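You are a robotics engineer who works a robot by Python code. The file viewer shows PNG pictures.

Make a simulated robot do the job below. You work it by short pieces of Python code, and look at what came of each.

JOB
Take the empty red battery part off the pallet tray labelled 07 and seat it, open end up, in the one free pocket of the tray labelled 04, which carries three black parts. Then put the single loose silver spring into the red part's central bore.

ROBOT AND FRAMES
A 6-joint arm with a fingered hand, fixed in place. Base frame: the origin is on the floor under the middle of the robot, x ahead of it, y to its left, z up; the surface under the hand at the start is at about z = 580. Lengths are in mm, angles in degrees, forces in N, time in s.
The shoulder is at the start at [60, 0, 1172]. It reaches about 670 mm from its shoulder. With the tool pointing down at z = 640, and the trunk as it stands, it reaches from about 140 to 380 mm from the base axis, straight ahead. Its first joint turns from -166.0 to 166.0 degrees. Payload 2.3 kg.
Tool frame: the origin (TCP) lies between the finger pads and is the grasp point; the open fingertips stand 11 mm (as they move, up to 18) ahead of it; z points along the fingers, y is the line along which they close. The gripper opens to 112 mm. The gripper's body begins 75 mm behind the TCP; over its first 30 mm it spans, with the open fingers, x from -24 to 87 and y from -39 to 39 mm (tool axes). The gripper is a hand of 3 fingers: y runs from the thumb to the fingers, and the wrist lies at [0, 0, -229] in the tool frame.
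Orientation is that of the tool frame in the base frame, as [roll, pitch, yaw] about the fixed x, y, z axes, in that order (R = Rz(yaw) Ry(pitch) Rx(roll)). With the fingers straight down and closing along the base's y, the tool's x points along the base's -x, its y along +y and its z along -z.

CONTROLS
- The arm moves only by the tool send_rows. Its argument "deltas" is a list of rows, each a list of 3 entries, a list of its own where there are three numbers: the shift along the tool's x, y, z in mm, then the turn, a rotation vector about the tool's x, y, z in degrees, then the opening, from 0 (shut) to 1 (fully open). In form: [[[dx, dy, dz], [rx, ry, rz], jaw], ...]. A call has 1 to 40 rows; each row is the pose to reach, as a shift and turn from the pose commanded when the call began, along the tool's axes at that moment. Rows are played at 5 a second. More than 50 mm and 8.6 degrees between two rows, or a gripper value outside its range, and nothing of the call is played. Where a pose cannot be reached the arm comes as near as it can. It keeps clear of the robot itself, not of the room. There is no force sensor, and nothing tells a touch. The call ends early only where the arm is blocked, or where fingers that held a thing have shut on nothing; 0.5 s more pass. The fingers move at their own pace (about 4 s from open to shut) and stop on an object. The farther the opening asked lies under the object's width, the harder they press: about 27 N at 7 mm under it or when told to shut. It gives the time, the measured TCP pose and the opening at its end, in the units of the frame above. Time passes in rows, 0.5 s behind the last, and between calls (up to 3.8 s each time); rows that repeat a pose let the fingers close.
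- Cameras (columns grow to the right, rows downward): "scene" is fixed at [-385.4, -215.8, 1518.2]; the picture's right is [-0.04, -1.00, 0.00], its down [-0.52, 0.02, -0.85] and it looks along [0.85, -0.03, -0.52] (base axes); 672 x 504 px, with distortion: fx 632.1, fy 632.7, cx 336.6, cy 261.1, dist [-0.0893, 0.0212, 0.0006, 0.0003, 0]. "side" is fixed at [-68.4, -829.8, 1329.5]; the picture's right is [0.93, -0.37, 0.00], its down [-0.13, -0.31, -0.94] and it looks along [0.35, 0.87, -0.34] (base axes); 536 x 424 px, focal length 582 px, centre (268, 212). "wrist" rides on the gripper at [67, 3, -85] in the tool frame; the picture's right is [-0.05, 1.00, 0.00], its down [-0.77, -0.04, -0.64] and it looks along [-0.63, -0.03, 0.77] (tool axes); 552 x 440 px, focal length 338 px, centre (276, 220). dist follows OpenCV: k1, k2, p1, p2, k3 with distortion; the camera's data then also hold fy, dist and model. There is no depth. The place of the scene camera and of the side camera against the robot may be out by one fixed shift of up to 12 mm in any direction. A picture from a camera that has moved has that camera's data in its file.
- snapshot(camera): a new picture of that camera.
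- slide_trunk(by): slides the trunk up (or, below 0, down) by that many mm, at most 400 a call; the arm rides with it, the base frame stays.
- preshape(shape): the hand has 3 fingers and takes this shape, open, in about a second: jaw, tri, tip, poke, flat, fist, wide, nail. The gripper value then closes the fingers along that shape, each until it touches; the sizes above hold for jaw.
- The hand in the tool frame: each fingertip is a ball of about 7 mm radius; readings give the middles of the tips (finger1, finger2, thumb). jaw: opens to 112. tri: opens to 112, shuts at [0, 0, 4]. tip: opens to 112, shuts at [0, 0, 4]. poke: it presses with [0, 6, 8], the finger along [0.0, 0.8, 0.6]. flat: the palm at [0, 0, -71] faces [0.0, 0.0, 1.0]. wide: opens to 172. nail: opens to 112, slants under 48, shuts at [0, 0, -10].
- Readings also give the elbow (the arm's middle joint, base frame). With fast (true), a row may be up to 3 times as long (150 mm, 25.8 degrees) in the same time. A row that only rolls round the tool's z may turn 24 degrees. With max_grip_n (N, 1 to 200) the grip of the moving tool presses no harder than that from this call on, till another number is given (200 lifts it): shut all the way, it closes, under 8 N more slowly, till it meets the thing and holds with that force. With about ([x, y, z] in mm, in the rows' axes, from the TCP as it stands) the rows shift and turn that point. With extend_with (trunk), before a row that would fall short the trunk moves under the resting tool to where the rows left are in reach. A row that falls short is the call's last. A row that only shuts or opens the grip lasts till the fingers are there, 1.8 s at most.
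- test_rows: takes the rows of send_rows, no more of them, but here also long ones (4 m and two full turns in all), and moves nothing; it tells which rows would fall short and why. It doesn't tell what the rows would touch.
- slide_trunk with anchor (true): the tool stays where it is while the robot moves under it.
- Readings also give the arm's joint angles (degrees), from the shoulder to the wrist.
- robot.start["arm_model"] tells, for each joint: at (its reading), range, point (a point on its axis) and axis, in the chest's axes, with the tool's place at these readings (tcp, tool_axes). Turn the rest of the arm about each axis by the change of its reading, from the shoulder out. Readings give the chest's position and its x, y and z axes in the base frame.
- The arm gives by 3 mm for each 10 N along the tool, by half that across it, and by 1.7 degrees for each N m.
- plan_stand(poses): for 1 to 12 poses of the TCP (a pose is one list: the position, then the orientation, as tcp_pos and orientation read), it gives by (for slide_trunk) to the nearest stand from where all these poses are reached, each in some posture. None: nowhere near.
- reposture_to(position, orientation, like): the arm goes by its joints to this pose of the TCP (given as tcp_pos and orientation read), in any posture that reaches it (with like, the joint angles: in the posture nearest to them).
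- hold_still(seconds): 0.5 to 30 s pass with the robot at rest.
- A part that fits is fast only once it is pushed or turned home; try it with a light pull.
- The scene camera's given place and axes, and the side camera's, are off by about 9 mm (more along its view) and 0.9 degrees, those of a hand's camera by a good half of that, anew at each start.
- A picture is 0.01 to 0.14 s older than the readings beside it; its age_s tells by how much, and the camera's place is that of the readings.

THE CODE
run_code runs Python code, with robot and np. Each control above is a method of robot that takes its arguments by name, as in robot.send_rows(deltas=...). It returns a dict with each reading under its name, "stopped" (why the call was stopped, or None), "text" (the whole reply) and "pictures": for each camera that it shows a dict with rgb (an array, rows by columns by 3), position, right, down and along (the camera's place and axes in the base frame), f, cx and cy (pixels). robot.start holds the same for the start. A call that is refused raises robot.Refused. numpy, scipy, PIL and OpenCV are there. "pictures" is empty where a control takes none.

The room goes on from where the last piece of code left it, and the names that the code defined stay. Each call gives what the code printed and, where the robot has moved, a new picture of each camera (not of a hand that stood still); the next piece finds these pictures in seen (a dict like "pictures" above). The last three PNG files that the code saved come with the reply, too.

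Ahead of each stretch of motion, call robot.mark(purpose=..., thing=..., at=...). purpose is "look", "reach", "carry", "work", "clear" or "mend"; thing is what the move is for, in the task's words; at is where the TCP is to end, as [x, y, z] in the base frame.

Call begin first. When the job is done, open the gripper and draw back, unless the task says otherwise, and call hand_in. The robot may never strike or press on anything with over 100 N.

Request:
begin()

```text
The code runs in /workdir/runs/start0.
time: 0.0
tcp_pos: [281.4, -161.0, 1147.5]
orientation: [180.0, 0.2, -179.9]
gripper_width: 112.1
shape: jaw
fingertips: [[10.1, 61.9, 5.3], [-10.4, 62.1, 5.3], [0.1, -62.6, 4.3]]
joint angles: [36.2, 8.3, 0.0, 94.8, -27.3, 91.8, -153.6]
elbow: [110.4, -38.1, 1395.7]
trunk travel left (down, up): [-527.0, 63.0]
chest position: [-0.7, -0.5, 1172.3]
chest axes: [[1.0, 0.0004, 0.0007], [-0.0004, 1.0, -0.0007], [-0.0007, 0.0007, 1.0]]
at 0 s; pictures: scene, wrist, side
```

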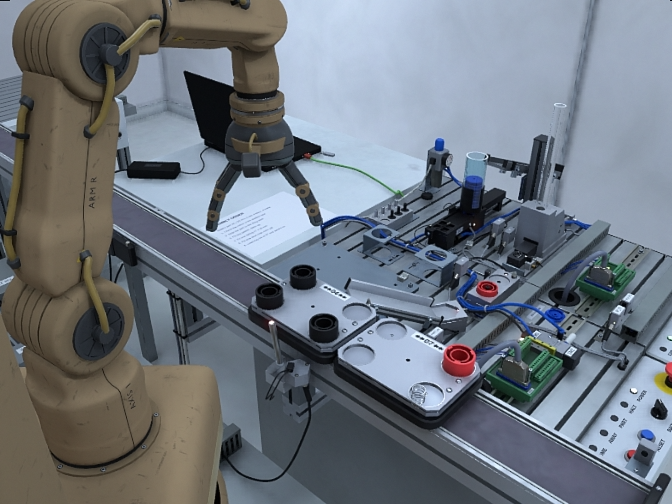

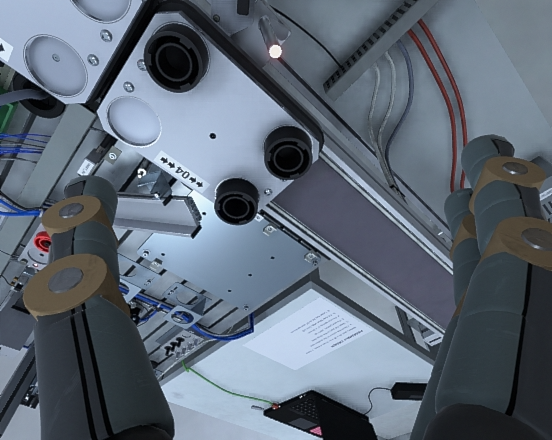

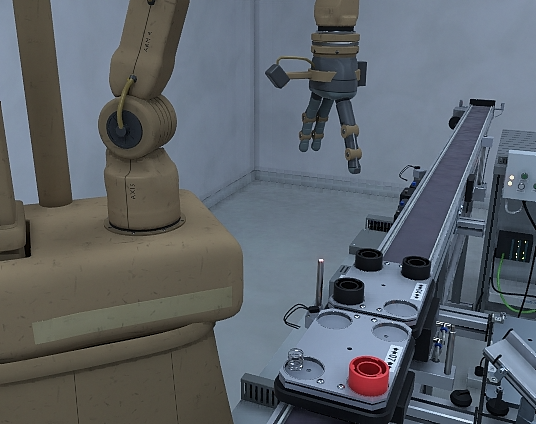

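```python
from PIL import Image
import cv2
S=robot.start
print({k:v for k,v in S.items() if k not in('pictures','text')})
for c,p in S['pictures'].items():
    print(c,{k:v for k,v in p.items() if k!='rgb'})
def crop(p,box,s,name):
    im=Image.fromarray(p['rgb'] if isinstance(p,dict) else p).crop(box)
    im=im.resize((im.width*s,im.height*s),Image.BICUBIC); im.save(name)
P0=S['pictures']
crop(P0['scene'],(230,240,510,440),4,'a.png')
crop(P0['side'],(260,230,450,424),6,'b.png')
crop(P0['wrist'],(0,0,340,260),3,'c.png')
```

```text
{'stopped': None, 'time': 0.0, 'tcp_pos': [281.4, -161.0, 1147.5], 'orientation': [180.0, 0.2, -179.9], 'gripper_width': 112.1, 'shape': 'jaw', 'fingertips': [[10.1, 61.9, 5.3], [-10.4, 62.1, 5.3], [0.1, -62.6, 4.3]], 'joint angles': [36.2, 8.3, 0.0, 94.8, -27.3, 91.8, -153.6], 'elbow': [110.4, -38.1, 1395.7], 'trunk travel left (down, up)': [-527.0, 63.0], 'chest position': [-0.7, -0.5, 1172.3], 'chest axes': [[1.0, 0.0004, 0.0007], [-0.0004, 1.0, -0.0007], [-0.0007, 0.0007, 1.0]], 'arm_model': {'at': [36.23, 8.31, 0.0, 94.79, -27.29, 91.79, -153.56], 'range': [[-164.0, 164.0], [-84.0, 118.0], [0.0, 0.0], [2.0, 147.0], [-164.0, 164.0], [-164.0, 164.0], [-172.0, 172.0]], 'point': [[60.7, -0.7, -141.2], [60.8, -0.8, 0.1], [68.9, -6.7, 68.0], [111.6, -38.1, 222.1], [170.2, -81.0, 235.9], [283.0, -163.6, 203.2], [283.0, -163.6, 133.2]], 'axis': [[-0.0007, 0.0007, -1.0], [0.591, 0.8067, 0.0001], [0.0, 0.0, 0.0], [0.591, 0.8067, 0.0001], [0.7855, -0.5755, -0.2275], [0.7749, 0.3864, -0.5003], [-0.0005, 0.0007, -1.0]], 'slides': [False, False, False, False, False, False, False], 'tcp': [282.9, -163.5, -25.5], 'tool_axes': [[-1.0, -0.0005, 0.0005], [-0.0005, 1.0, 0.0007], [-0.0005, 0.0007, -1.0]]}}
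scene {'position': array([-385.4, -215.8, 1518.2]), 'right': array([-0.0378, -0.9993,  0.    ]), 'down': array([-0.522 ,  0.0197, -0.8527]), 'along': array([ 0.8521, -0.0322, -0.5224]), 'f': 632.1, 'cx': 336.6, 'cy': 261.1, 'fy': 632.7, 'dist': array([-0.0893,  0.0212,  0.0006,  0.0003,  0.    ]), 'model': 'radial', 'age_s': 0.056}
wrist {'position': array([ 214.3, -159.1, 1232.5]), 'right': array([ 4.58e-02,  9.99e-01, -3.00e-04]), 'down': array([ 0.7704, -0.0352,  0.6366]), 'along': array([ 0.6359, -0.0293, -0.7712]), 'f': 337.9, 'cx': 276.0, 'cy': 220.0, 'age_s': 0.047}
side {'position': array([ -68.4, -829.8, 1329.5]), 'right': array([ 0.9282, -0.3721,  0.    ]), 'down': array([-0.1252, -0.3122, -0.9417]), 'along': array([ 0.3504,  0.8741, -0.3364]), 'f': 582.5, 'cx': 268.0, 'cy': 212.0, 'age_s': 0.055}
at 0 s; pictures: a.png, b.png, c.png
```

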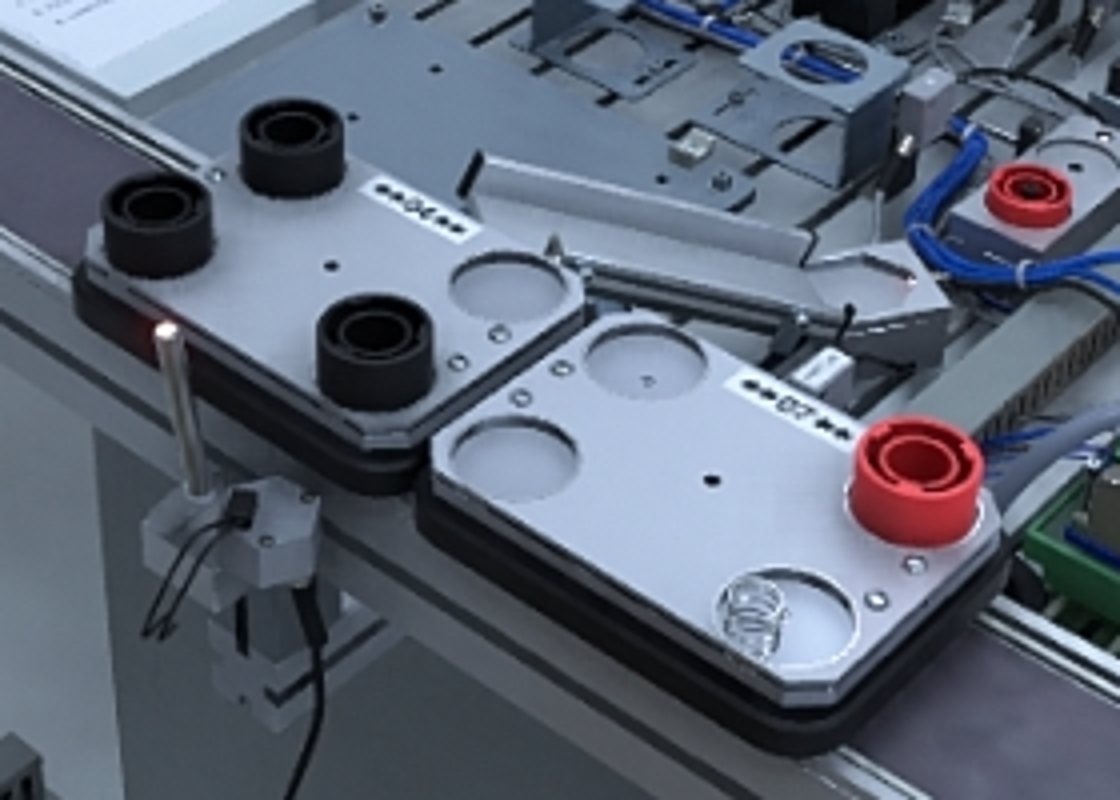

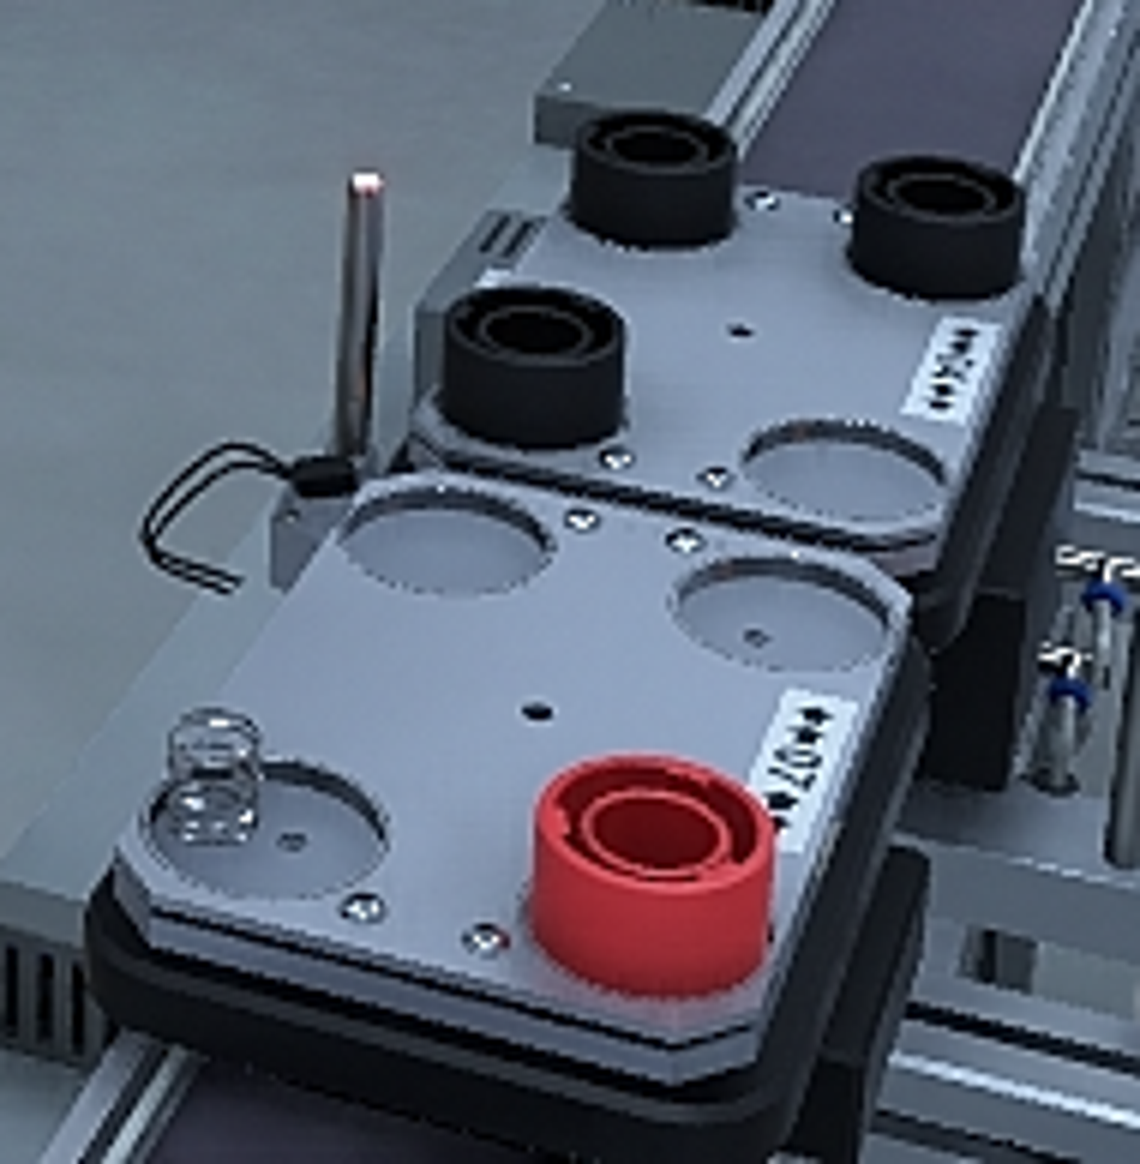

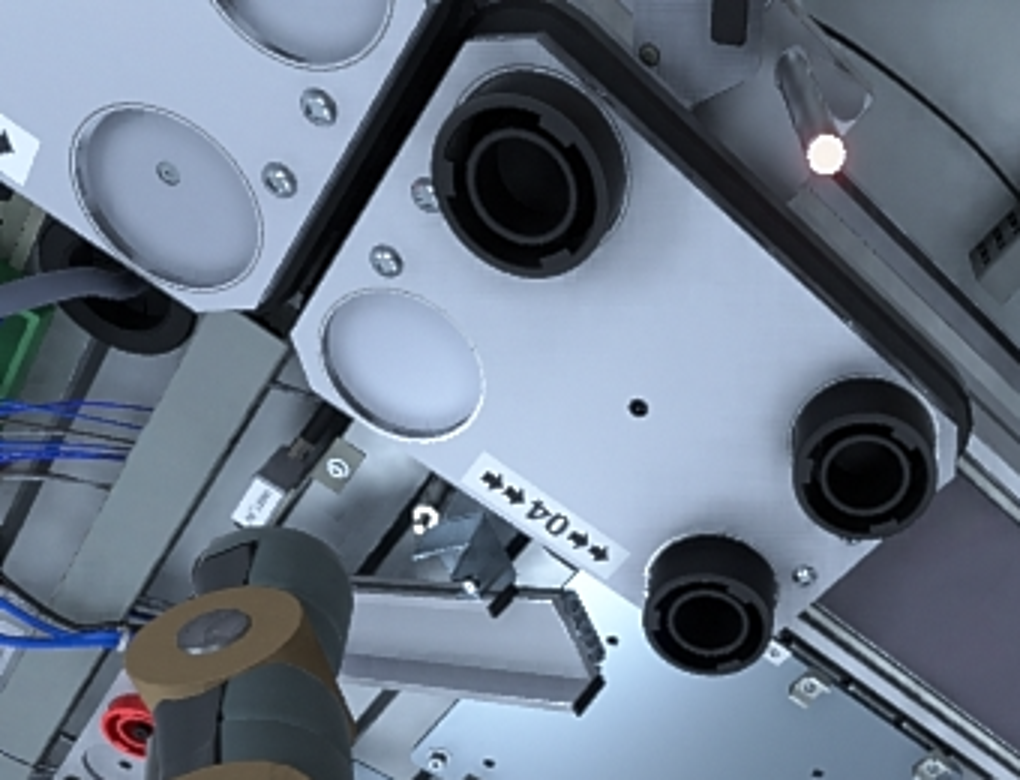

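```python
from scipy.spatial.transform import Rotation as Rot
from scipy.optimize import least_squares
def camR(p):
    M=np.array([p['right'],p['down'],p['along']]).T
    u,s,vt=np.linalg.svd(M); return u@vt
def proj(p,X,R=None,C=None):
    R=camR(p) if R is None else R; C=p['position'] if C is None else C
    q=(np.atleast_2d(X)-C)@R
    x=q[:,0]/q[:,2]; y=q[:,1]/q[:,2]
    if 'dist' in p:
        k1,k2,p1,p2,k3=p['dist']; r2=x*x+y*y; k=1+k1*r2+k2*r2**2+k3*r2**3
        x,y=x*k+2*p1*x*y+p2*(r2+2*x*x), y*k+p1*(r2+2*y*y)+2*p2*x*y
    return np.c_[p['f']*x+p['cx'],p.get('fy',p['f'])*y+p['cy']]
def ray(p,uv,R=None):
    R=camR(p) if R is None else R
    K=np.array([[p['f'],0,p['cx']],[0,p.get('fy',p['f']),p['cy']],[0,0,1]])
    n=cv2.undistortPoints(np.array([[uv]],float),K,np.array(p.get('dist',np.zeros(5))))[0,0]
    d=R@np.array([n[0],n[1],1]); return d/np.linalg.norm(d)
def tri(obs):
    A=np.zeros((3,3));b=np.zeros(3)
    for p,uv in obs:
        d=ray(p,uv);M=np.eye(3)-np.outer(d,d);A+=M;b+=M@p['position']
    X=np.linalg.solve(A,b)
    return X,[np.round(proj(p,X)[0]-uv,1) for p,uv in obs]
# pixel coords with pixel centre at integer
def un(o,s): return lambda u,v:np.array([o[0]+u/s-.5,o[1]+v/s-.5])
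sc=un((230,240),4); sd=un((260,230),6); w0=un((0,0),3)
F={'hole04':dict(scene=sc(331,266),side=sd(740,330),w0=w0(638,407)),
'hole07':dict(scene=sc(712,480),side=sd(538,712)),
's04a':dict(scene=sc(458,363),side=sd(618,459),w0=w0(428,194)),
's04b':dict(scene=sc(499,334),side=sd(715,477),w0=w0(386,260)),
's07a':dict(scene=sc(521,398),side=sd(581,520),w0=w0(318,106)),
's07b':dict(scene=sc(562,368),side=sd(684,540),w0=w0(279,180)),
's07c':dict(scene=sc(876,600),side=sd(364,908)),
's07d':dict(scene=sc(915,565),side=sd(484,939)),
's04c':dict(scene=sc(217,175),side=sd(846,215),w0=w0(804,576)),
'led':dict(scene=sc(166,330),side=sd(367,181),w0=w0(826,155)),
'b1':dict(scene=sc(375,329),side=sd(533,327),w0=w0(520,186)),
'b2':dict(scene=sc(158,202),side=sd(655,145),w0=w0(866,476)),
'b3':dict(scene=sc(292,126),side=sd(938,193),w0=w0(707,623)),
'red':dict(scene=sc(919,459),side=sd(654,826)),
'p04':dict(scene=sc(508,286),side=sd(845,470),w0=w0(402,364)),
'p07b':dict(scene=sc(645,361),side=sd(782,612),w0=w0(167,197)),
'p07s':dict(scene=sc(790,617),side=sd(265,829)),
'sprtop':dict(scene=sc(752,594),side=sd(214,735)),
'sprbot':dict(scene=sc(750,642),side=sd(214,822)),
'red2':dict(scene=sc(1030,185),w0=w0(130,725)),
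}
CAM={'scene':P0['scene'],'side':P0['side'],'w0':P0['wrist']}
for k,o in F.items():
    X,e=tri([(CAM[c],uv) for c,uv in o.items()]); print(k,X.round(1),e)
for c in('scene','side'):
    R=Rot.from_euler('xyz',S['orientation'],degrees=True)
    print(c,proj(CAM[c],S['tcp_pos']+R.apply(S['fingertips'])))
crop(P0['scene'],(190,130,340,250),7,'a.png')
crop(P0['side'],(255,40,385,190),7,'b.png')
crop(P0['side'],(275,335,335,390),16,'c.png')
```

```text
hole04 [ 345.  -216.   976.6] [array([ 5.2, 11.4]), array([-1.8, -7.8]), array([ 3. , 12.7])]
hole07 [ 236.4 -333.9  971.1] [array([1.7, 9. ]), array([ 5.6, -8.8])]
s04a [ 287.6 -258.   977.3] [array([ 4.9, 11.3]), array([-2.2, -8.9]), array([ 3.1, 15.2])]
s04b [ 302.4 -272.9  977.5] [array([ 4.9, 11.4]), array([-2.1, -8.9]), array([ 3.1, 14.4])]
s07a [ 267.6 -277.6  977.6] [array([ 4.7, 11.4]), array([-2.1, -9.4]), array([ 3.2, 16.2])]
s07b [ 282.8 -292.7  977.5] [array([ 4.7, 11.5]), array([-2.1, -9.4]), array([ 3.2, 15.4])]
s07c [ 178.  -377.4  971.7] [array([2.3, 9.2]), array([ 6.2, -9.3])]
s07d [ 193.1 -392.5  971.6] [array([2.2, 9.1]), array([ 6.3, -9.6])]
s04c [ 403.9 -173.   976.3] [array([ 4.8, 11.6]), array([-0.8, -6.9]), array([ 3., 11.])]
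led [ 276.5 -161.1 1003. ] [array([ 5.2, 11.2]), array([-1.7, -8. ]), array([ 2.6, 15.7])]
b1 [ 282.  -229.7  996.5] [array([ 4.9, 11.6]), array([-2.1, -8.8]), array([ 2.9, 16.3])]
b2 [ 359.4 -153.8  994.8] [array([ 4.8, 12. ]), array([-1.3, -7.2]), array([ 2.6, 13.1])]
b3 [ 408.2 -202.2  994. ] [array([ 5.1, 12.1]), array([-1. , -7.3]), array([ 3.5, 11.9])]
red [ 222.1 -397.3  989.9] [array([1.9, 9. ]), array([ 6.1, -9.7])]
p04 [ 330.8 -278.3  975.9] [array([ 5.1, 11.7]), array([-2.3, -8.7]), array([ 3. , 14.1])]
p07b [ 286.5 -321.9  976.4] [array([ 5.1, 11.6]), array([-2.8, -9.7]), array([ 4. , 16.3])]
p07s [ 172.2 -349.8  971.3] [array([2.2, 9.2]), array([ 6. , -8.9])]
sprtop [ 168.2 -336.6  984.3] [array([2.3, 9.8]), array([ 6.2, -9.2])]
sprbot [ 167.9 -337.3  965.8] [array([2.2, 9.2]), array([ 5.9, -8.6])]
red2 [ 536.6 -515.4  884.3] [array([-2.7,  5.2]), array([-5. ,  6.2])]
scene [[218.1707053  244.50465818]
 [220.02461824 236.06608554]
 [322.21563245 237.53068818]]
side [[298.76201011 145.1158286 ]
 [311.81133056 143.80629685]
 [348.7546946  165.06427144]]
at 0 s; pictures: a.png, b.png, c.png
```

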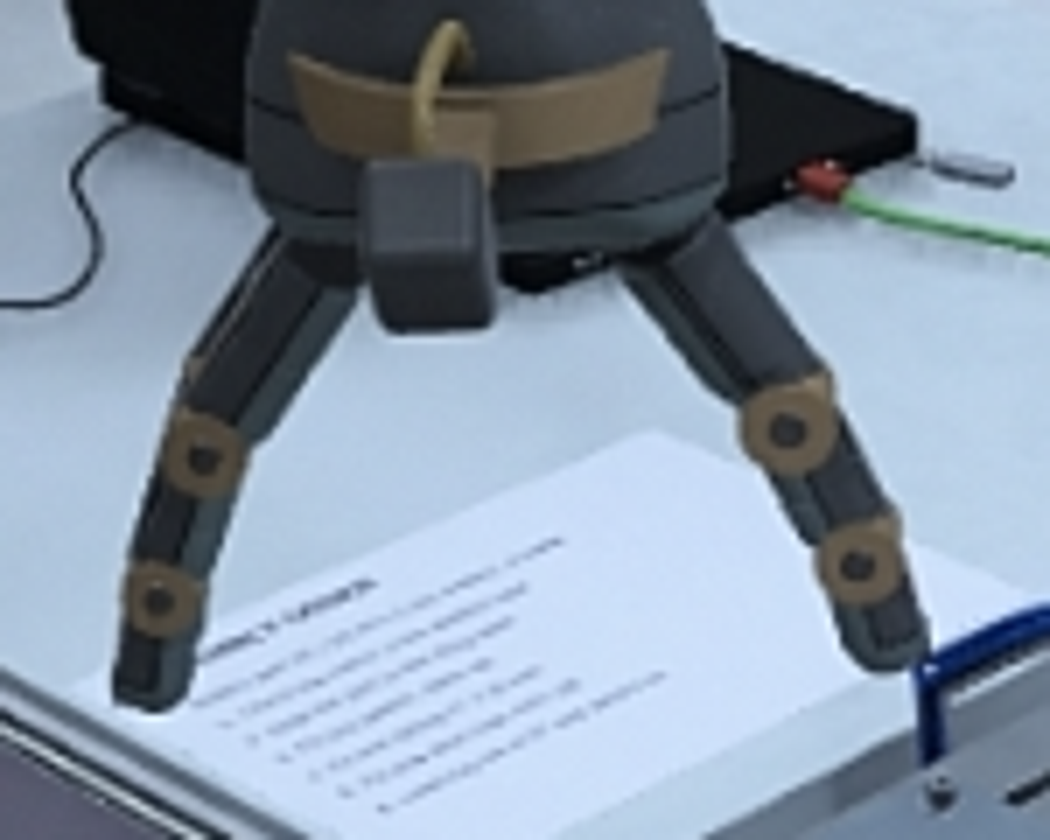

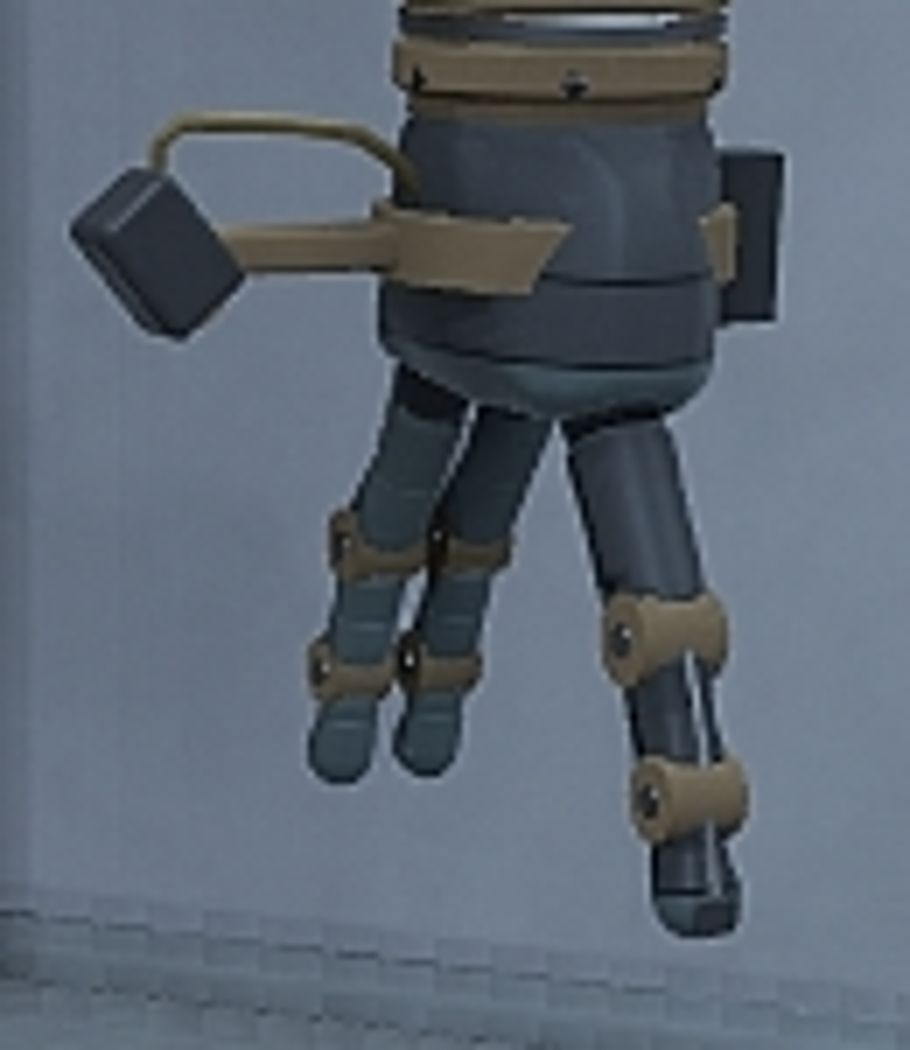

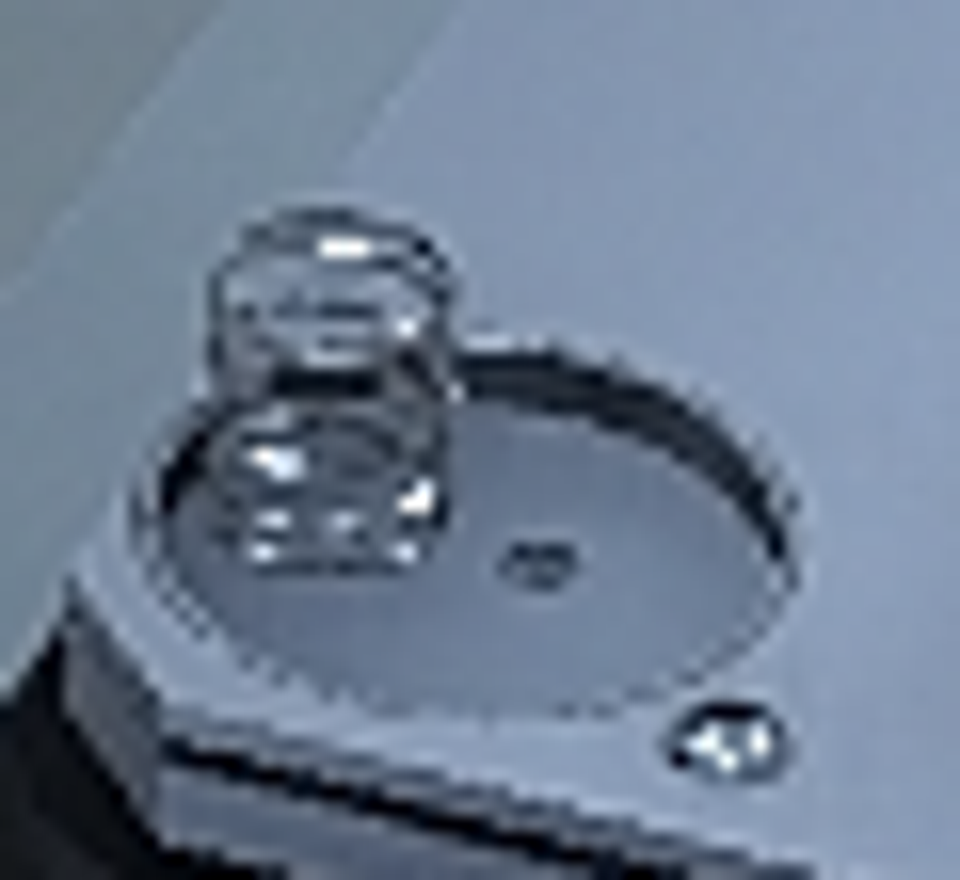

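```python
def pose(r): return Rot.from_euler('xyz',r['orientation'],degrees=True).as_matrix(), np.array(r['tcp_pos'],float)
R0,t0=pose(S)
Rw_t=R0.T@camR(P0['wrist']); Cw_t=R0.T@(P0['wrist']['position']-t0)
print(Rw_t.T,Cw_t)
WP={'w0':(R0,t0)}
a=un((190,130),7); b=un((255,40),7)
ft=t0+np.array(S['fingertips'])@R0.T
KN=[('scene',ft[0],a(152,675),1.),('scene',ft[2],a(885,630),1.),('side',ft[0],b(339,750),.7),('side',ft[1],b(427,744),.7),('side',ft[2],b(697,900),.7)]
F.pop('red2',None)
PLANE=[['s04a','s04b','s07a','s07b','s07c','s07d','s04c'],['hole04','hole07','p04','p07b','p07s'],['b1','b2','b3']]
def BA(verbose=True):
    names=list(F); wn=list(WP)
    X0=[]
    for k in names:
        X0.append(tri([(CAM[c],uv) for c,uv in F[k].items()])[0])
    nb=21+6*len(wn)
    def cams(x):
        o={}
        for i,c in enumerate(('scene','side')):
            o[c]=(Rot.from_rotvec(np.radians(x[6*i:6*i+3])).as_matrix()@camR(CAM[c]),CAM[c]['position']+x[6*i+3:6*i+6]+x[18:21])
        Rt=Rot.from_rotvec(np.radians(x[12:15])).as_matrix()@Rw_t; Ct=Cw_t+x[15:18]
        for i,c in enumerate(wn):
            R,t=WP[c]; d=x[21+6*i:27+6*i]
            R=Rot.from_rotvec(np.radians(d[:3])).as_matrix()@R; t=t+d[3:]
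            o[c]=(R@Rt,t+R@Ct)
        o['tool']=(Rt,Ct)
        return o
    def res(x):
        o=cams(x); X=x[nb:].reshape(-1,3); r=[]
        r+=list(x[0:3]/.6)+list(x[3:6]/7)+list(x[6:9]/.6)+list(x[9:12]/7)+list(x[12:15]/.4)+list(x[15:18]/3.5)+list(x[18:21]/6)
        for i in range(len(wn)): r+=list(x[21+6*i:24+6*i]/.1)+list(x[24+6*i:27+6*i]/.3)
        for k,Xk in zip(names,X):
            for c,uv in F[k].items():
                s=.4 if not k.startswith('spr') else 1.
                r+=list((proj(CAM[c],Xk,*o[c])[0]-uv)/s)
        for c,Xk,uv,s in KN: r+=list((proj(CAM['w0' if c=='tool' else c],Xk,*o[c])[0]-uv)/s)
        for g in PLANE:
            z=np.array([X[names.index(k),2] for k in g]); r+=list((z-z.mean())/.2)
        return np.array(r)
    s=least_squares(res,np.r_[np.zeros(nb),np.ravel(X0)],loss='soft_l1',f_scale=2)
    cov=np.linalg.inv(s.jac.T@s.jac); sg=np.sqrt(np.diag(cov))
    o=cams(s.x); X=dict(zip(names,s.x[nb:].reshape(-1,3)))
    if verbose:
        print(s.cost,s.x[:21].reshape(-1,3).round(2),sg[12:18].round(2))
        for i,k in enumerate(names): print(k,X[k].round(1),sg[nb+3*i:nb+3*i+3].round(1),{c:tuple((proj(CAM[c],X[k],*o[c])[0]-uv).round(1).tolist()) for c,uv in F[k].items()})
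        for c,Xk,uv,s_ in KN: print(c,(proj(CAM['w0' if c=='tool' else c],Xk,*o[c])[0]-uv).round(1))
    return o,X
O,X=BA()
print(proj(CAM['w0'],S['fingertips'],*O['tool']))
```

```text
[[-4.75405614e-02  9.98869224e-01  4.10464267e-04]
 [-7.72556289e-01 -3.65088514e-02 -6.33895799e-01]
 [-6.33164019e-01 -3.04528689e-02  7.73418352e-01]] [ 66.79946753   2.01710864 -85.23369293]
12.267720395724048 [[-0.37  0.8  -0.4 ]
 [-2.32 -2.45 -6.72]
 [-0.07 -0.4  -0.17]
 [-2.97  5.35  2.8 ]
 [ 0.14 -0.01 -0.31]
 [-3.82 -0.36 -0.55]
 [-4.03  1.93 -2.48]] [0.32 0.31 0.28 1.65 1.64 1.65]
hole04 [ 340.8 -218.2  970.7] [1.6 1.3 1.7] {'scene': (0.2, -0.2), 'side': (0.0, 0.3), 'w0': (0.2, -0.1)}
hole07 [ 220.3 -338.6  970.7] [1.5 1.7 1.7] {'scene': (-0.1, 0.0), 'side': (0.0, 0.1)}
s04a [ 283.4 -260.4  971.2] [1.4 1.3 1.7] {'scene': (0.0, -0.4), 'side': (-0.2, -0.1), 'w0': (-0.1, 0.0)}
s04b [ 298.3 -275.4  971.3] [1.4 1.4 1.7] {'scene': (0.0, -0.2), 'side': (0.2, 0.2), 'w0': (0.1, -0.2)}
s07a [ 263.4 -280.2  971.2] [1.4 1.4 1.7] {'scene': (-0.1, -0.1), 'side': (0.1, -0.1), 'w0': (-0.0, -0.1)}
s07b [ 278.7 -295.3  971.3] [1.4 1.4 1.7] {'scene': (-0.1, -0.1), 'side': (0.3, 0.1), 'w0': (0.0, -0.2)}
s07c [ 162.8 -380.8  971.3] [1.7 1.9 1.7] {'scene': (0.0, 0.0), 'side': (0.0, -0.0)}
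s07d [ 177.6 -395.8  971.3] [1.7 1.9 1.7] {'scene': (-0.0, -0.0), 'side': (0.0, 0.0)}
s04c [ 398.8 -175.4  971.3] [2.  1.4 1.7] {'scene': (-0.2, -0.1), 'side': (0.4, 0.2), 'w0': (0.1, -0.2)}
led [ 272.8 -163.   995.8] [1.3 1.2 1.5] {'scene': (0.1, -0.2), 'side': (-0.0, 0.1), 'w0': (0.0, -0.0)}
b1 [ 278.  -232.1  989.8] [1.3 1.2 1.6] {'scene': (0.0, 0.2), 'side': (-0.1, 0.0), 'w0': (-0.0, 0.1)}
b2 [ 354.5 -155.9  989.7] [1.7 1.4 1.6] {'scene': (-0.3, 0.3), 'side': (-0.2, -0.2), 'w0': (-0.3, 0.2)}
b3 [ 402.5 -204.5  989.7] [2.  1.4 1.6] {'scene': (0.1, 0.3), 'side': (0.1, -0.3), 'w0': (0.1, 0.0)}
red [ 205.9 -400.9  989.5] [1.7 2.  1.7] {'scene': (0.0, 0.0), 'side': (0.0, -0.0)}
p04 [ 326.2 -280.5  970.6] [1.6 1.4 1.7] {'scene': (0.0, 0.1), 'side': (-0.4, -0.2), 'w0': (-0.2, 0.3)}
p07b [ 281.9 -324.6  970.6] [1.5 1.6 1.7] {'scene': (0.3, 0.1), 'side': (-0.4, -0.0), 'w0': (0.0, 0.2)}
p07s [ 157.4 -353.5  970.7] [1.6 1.8 1.7] {'scene': (-0.1, 0.0), 'side': (0.0, 0.1)}
sprtop [ 153.4 -340.6  983.5] [1.9 2.  2. ] {'scene': (0.1, 0.6), 'side': (0.3, -0.4)}
sprbot [ 153.2 -341.2  965.3] [1.9 2.  2.1] {'scene': (-0.0, -0.1), 'side': (-0.1, 0.1)}
scene [0.2 0.2]
scene [-0.3  0.1]
side [-0.1  0.4]
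side [0.4 0. ]
side [-0.1 -0.5]
[[483.21227557 157.98131618]
 [462.97747694 211.42462559]
 [ 89.94780599 200.08959508]]
at 0 s; pictures: none, as the robot has not moved
```

```python
from PIL import ImageDraw
def circ(c,r,n=90):
    t=np.linspace(0,2*np.pi,n); return np.c_[c[0]+r*np.cos(t),c[1]+r*np.sin(t),np.full(n,c[2])]
def overlay(p,RC,box,s,name,curves):
    im=Image.fromarray(p['rgb']).crop(box); im=im.resize((im.width*s,im.height*s),Image.BICUBIC); d=ImageDraw.Draw(im)
    for Xs,col in curves:
        uv=(proj(p,Xs,*RC)+.5-np.array(box[:2]))*s
        for u,v in uv: d.ellipse([u-1,v-1,u+1,v+1],fill=col)
    im.save(name)
cs=[(circ(X['red'],20),'yellow'),(circ(X['red'],11),'yellow'),(circ([*X['red'][:2],970.7],20),'cyan'),(circ(X['p04'],21.5),'lime'),(circ(X['p07b'],21.5),'lime'),(circ(X['p07s'],21.5),'lime'),(circ(X['b1'],20),'yellow'),(circ(X['b1'],11),'yellow'),(circ(X['sprtop'],8,30),'red'),(circ(X['sprbot'],8,30),'red')]
overlay(CAM['side'],O['side'],(270,270,420,410),7,'a.png',cs)
overlay(CAM['w0'],O['w0'],(10,10,220,160),5,'b.png',cs)
def Ryaw(y): return Rot.from_euler('xyz',[180,0,180+y],degrees=True).as_matrix()
cmd={'p':t0.copy(),'yaw':0.,'g':1.}
def rows_for(pts):
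    Rc=Ryaw(cmd['yaw']); rows=[]
    for p,y,g in pts:
        rows.append([(Rc.T@(np.array(p)-cmd['p'])).tolist(),np.degrees(Rot.from_matrix(Rc.T@Ryaw(y)).as_rotvec()).tolist(),float(g)])
    return rows
def brief(r):
    print({k:r[k] for k in('time','stopped','tcp_pos','orientation','gripper_width','fingertips','joint angles','chest position') if k in r},'cmd',cmd)
def play(pts,**kw):
    r=robot.send_rows(deltas=rows_for(pts),**kw)
    p,y,g=pts[-1]; cmd.update(p=np.array(p,float),yaw=float(y),g=float(g)); brief(r)
    if r['stopped']: print(r['text'])
    return r
def bez(ctrl,n,yaw=None,g=None):
    from math import comb
    P=np.array([cmd['p']]+[np.array(c,float) for c in ctrl]); m=len(P)-1
    yaw=cmd['yaw'] if yaw is None else yaw; g=cmd['g'] if g is None else g
    out=[]
    for i in range(1,n+1):
        t=i/n; s=t*t*(3-2*t)
        out.append((sum(comb(m,k)*s**k*(1-s)**(m-k)*P[k] for k in range(m+1)),cmd['yaw']+s*(yaw-cmd['yaw']),cmd['g']+t*(g-cmd['g'])))
    return out
print(robot.test_rows(deltas=rows_for([([206,-401,1040],-45,.6),([206,-401,985],-45,.6),([206,-401,1030],-45,.6),([326,-280,1030],-45,.6),([326,-280,985],-45,.6),([326,-280,1030],-45,.6),([153,-341,1030],-45,.6),([153,-341,983],-45,.6)]))['text'])
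```

```text
every row is in reach
fingertips at the last pose, as now bent (base frame): [[191.0, -292.0, 978.0], [205.0, -306.0, 978.0], [109.0, -387.0, 979.0]]
at 0 s; pictures: scene, wrist, side, a.png, b.png
```

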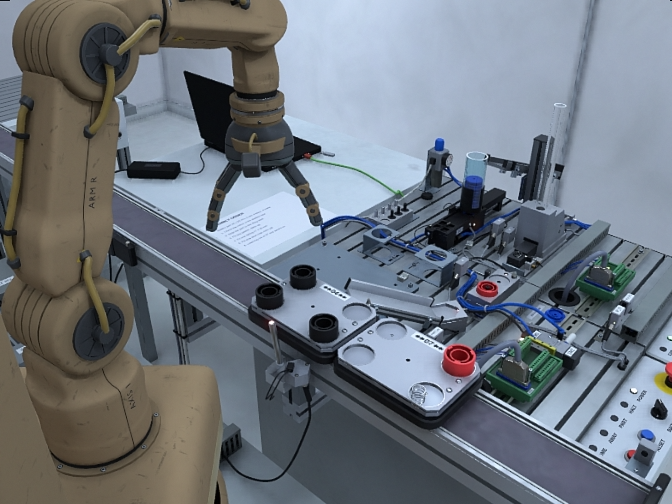

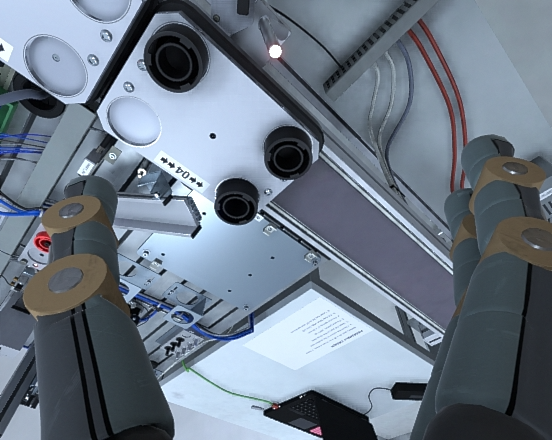

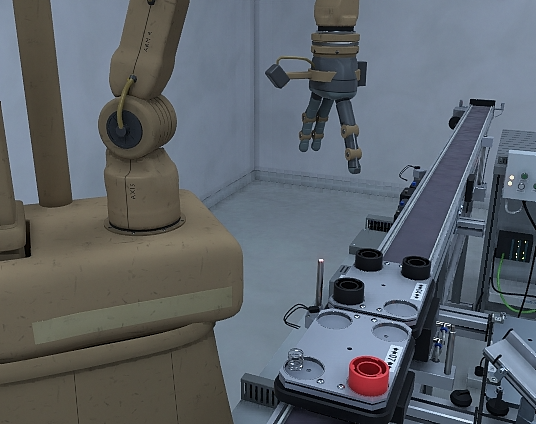

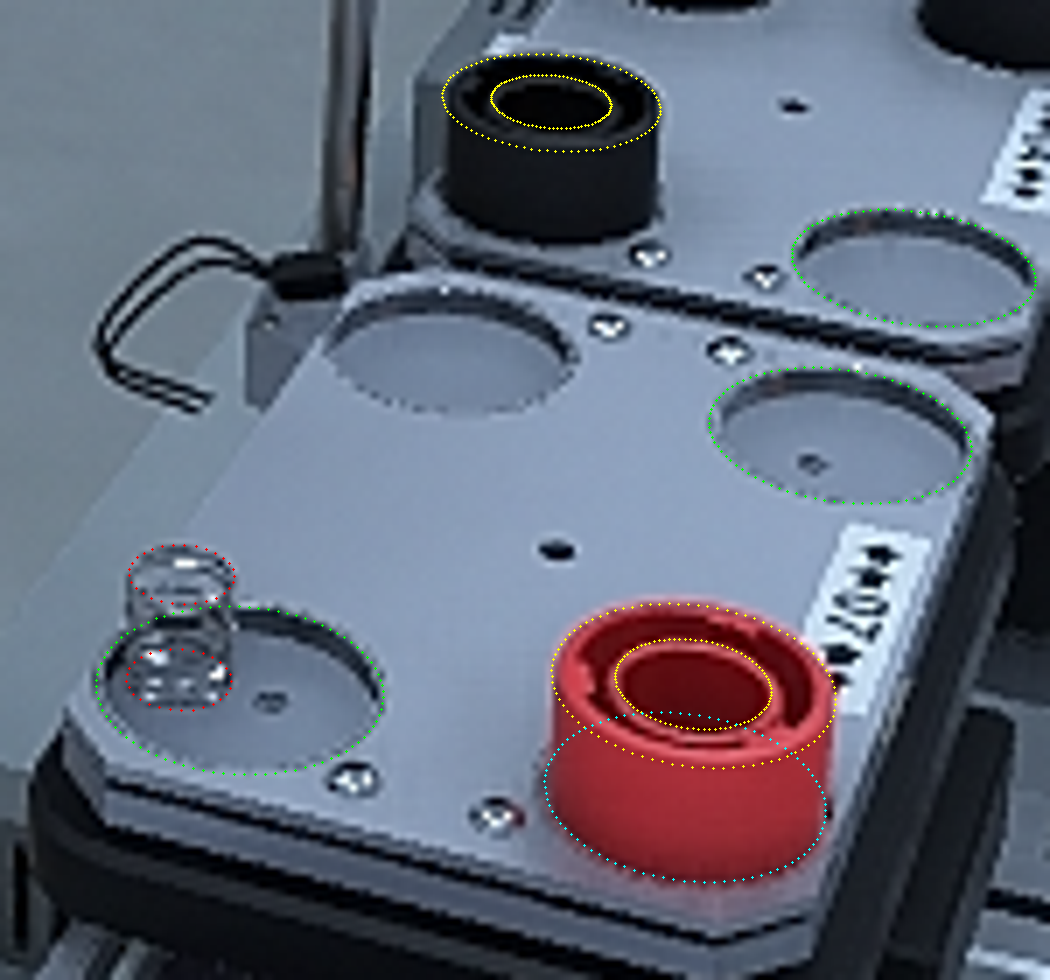

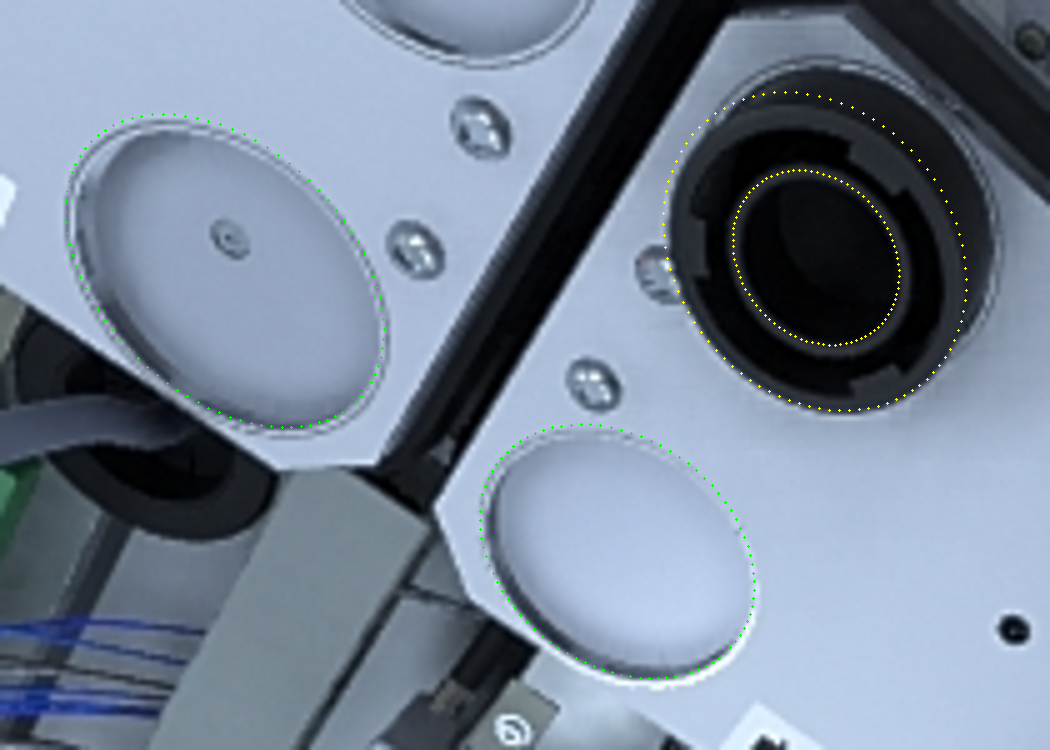

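```python
robot.mark(purpose='reach',thing='red battery part on tray 07',at=[205.5,-401.5,985])
r1=play(bez([[215,-375,1135],[205.5,-401.5,1030]],13,yaw=-45,g=.57))
```

```text
{'time': 3.7, 'stopped': None, 'tcp_pos': [206.7, -404.9, 1028.8], 'orientation': [-179.9, -0.1, 135.2], 'gripper_width': 63.6, 'fingertips': [[10.0, 37.7, 4.4], [-9.9, 38.0, 4.4], [0.5, -40.1, 3.6]], 'joint angles': [69.9, 62.9, 0.0, 33.3, -31.5, 101.0, -146.3], 'chest position': [-0.8, 0.8, 1173.1]} cmd {'p': array([ 205.5, -401.5, 1030. ]), 'yaw': -45.0, 'g': 0.57}
at 4 s; pictures: scene, wrist, side
```

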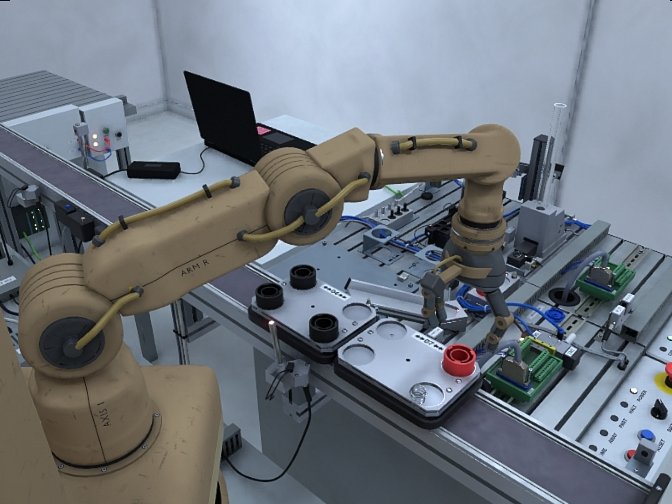

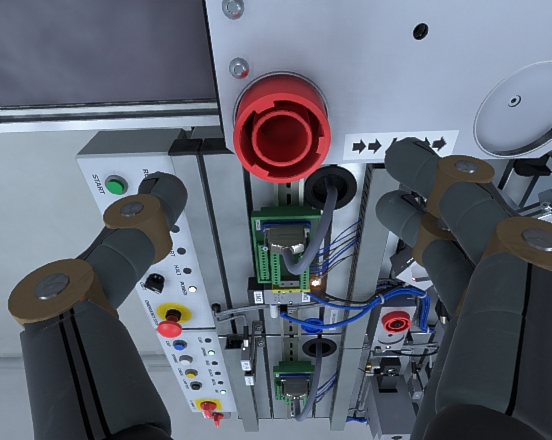

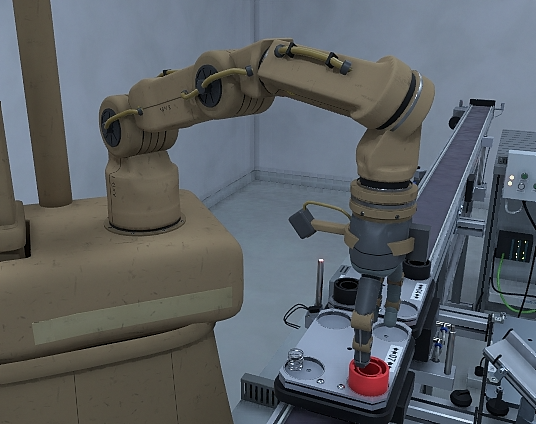

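```python
P1=dict(seen)
am=S['arm_model']
def FK(r):
    R=np.eye(3); t=np.zeros(3)
    for a0,a1,pt,ax in zip(am['at'],r['joint angles'],am['point'],am['axis']):
        ax=np.array(ax); 
        if not ax.any(): continue
        Q=Rot.from_rotvec(np.radians(a1-a0)*ax/np.linalg.norm(ax)).as_matrix(); q=np.array(pt)-Q@pt
        t=R@q+t; R=R@Q
    return (R@am['tcp']+t).round(1), Rot.from_matrix(R@np.array(am['tool_axes']).T).as_euler('xyz',degrees=True).round(2)
print(FK(S),FK(r1)); print(r1['text'])
print({k:v for k,v in P1['wrist'].items() if k!='rgb'})
R1,t1=pose(r1); print(R1.T@(P1['wrist']['position']-t1), (R1.T@camR(P1['wrist'])).T)
crop(P1['wrist'],(120,0,460,260),4,'a.png')
crop(P1['scene'],(390,270,530,410),7,'b.png')
crop(P1['side'],(320,280,430,410),8,'c.png')
```

```text
(array([ 282.9, -163.4,  -25.5]), array([ 1.7996e+02, -4.0000e-02, -1.7990e+02])) (array([ 207.7, -405.2, -144.5]), array([-179.79,   -0.21,  135.18]))
time: 3.7
tcp_pos: [206.7, -404.9, 1028.8]
orientation: [-179.9, -0.1, 135.2]
gripper_width: 63.6
shape: jaw
fingertips: [[10.0, 37.7, 4.4], [-9.9, 38.0, 4.4], [0.5, -40.1, 3.6]]
joint angles: [69.9, 62.9, 0.0, 33.3, -31.5, 101.0, -146.3]
elbow: [135.8, -206.3, 1250.0]
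joints allow a turn about the tool's z of: [320.0, -20.0]
trunk travel left (down, up): [-527.0, 63.0]
chest position: [-0.8, 0.8, 1173.1]
chest axes: [[1.0, 0.0, 0.0008], [0.0, 1.0, 0.0002], [-0.0008, -0.0002, 1.0]]
{'position': array([ 161.2, -355.6, 1113.4]), 'right': array([ 0.7374,  0.6755, -0.0014]), 'down': array([ 0.5225, -0.5691,  0.6348]), 'along': array([ 0.428 , -0.4688, -0.7727]), 'f': 337.9, 'cx': 276.0, 'cy': 220.0, 'age_s': 0.03}
[ 67.17148776   2.77352592 -84.48786177] [[-4.72627041e-02  9.98882397e-01 -4.39243608e-04]
 [-7.70733786e-01 -3.67474333e-02 -6.36096736e-01]
 [-6.35401974e-01 -2.97251119e-02  7.71609195e-01]]
at 4 s; pictures: a.png, b.png, c.png
```

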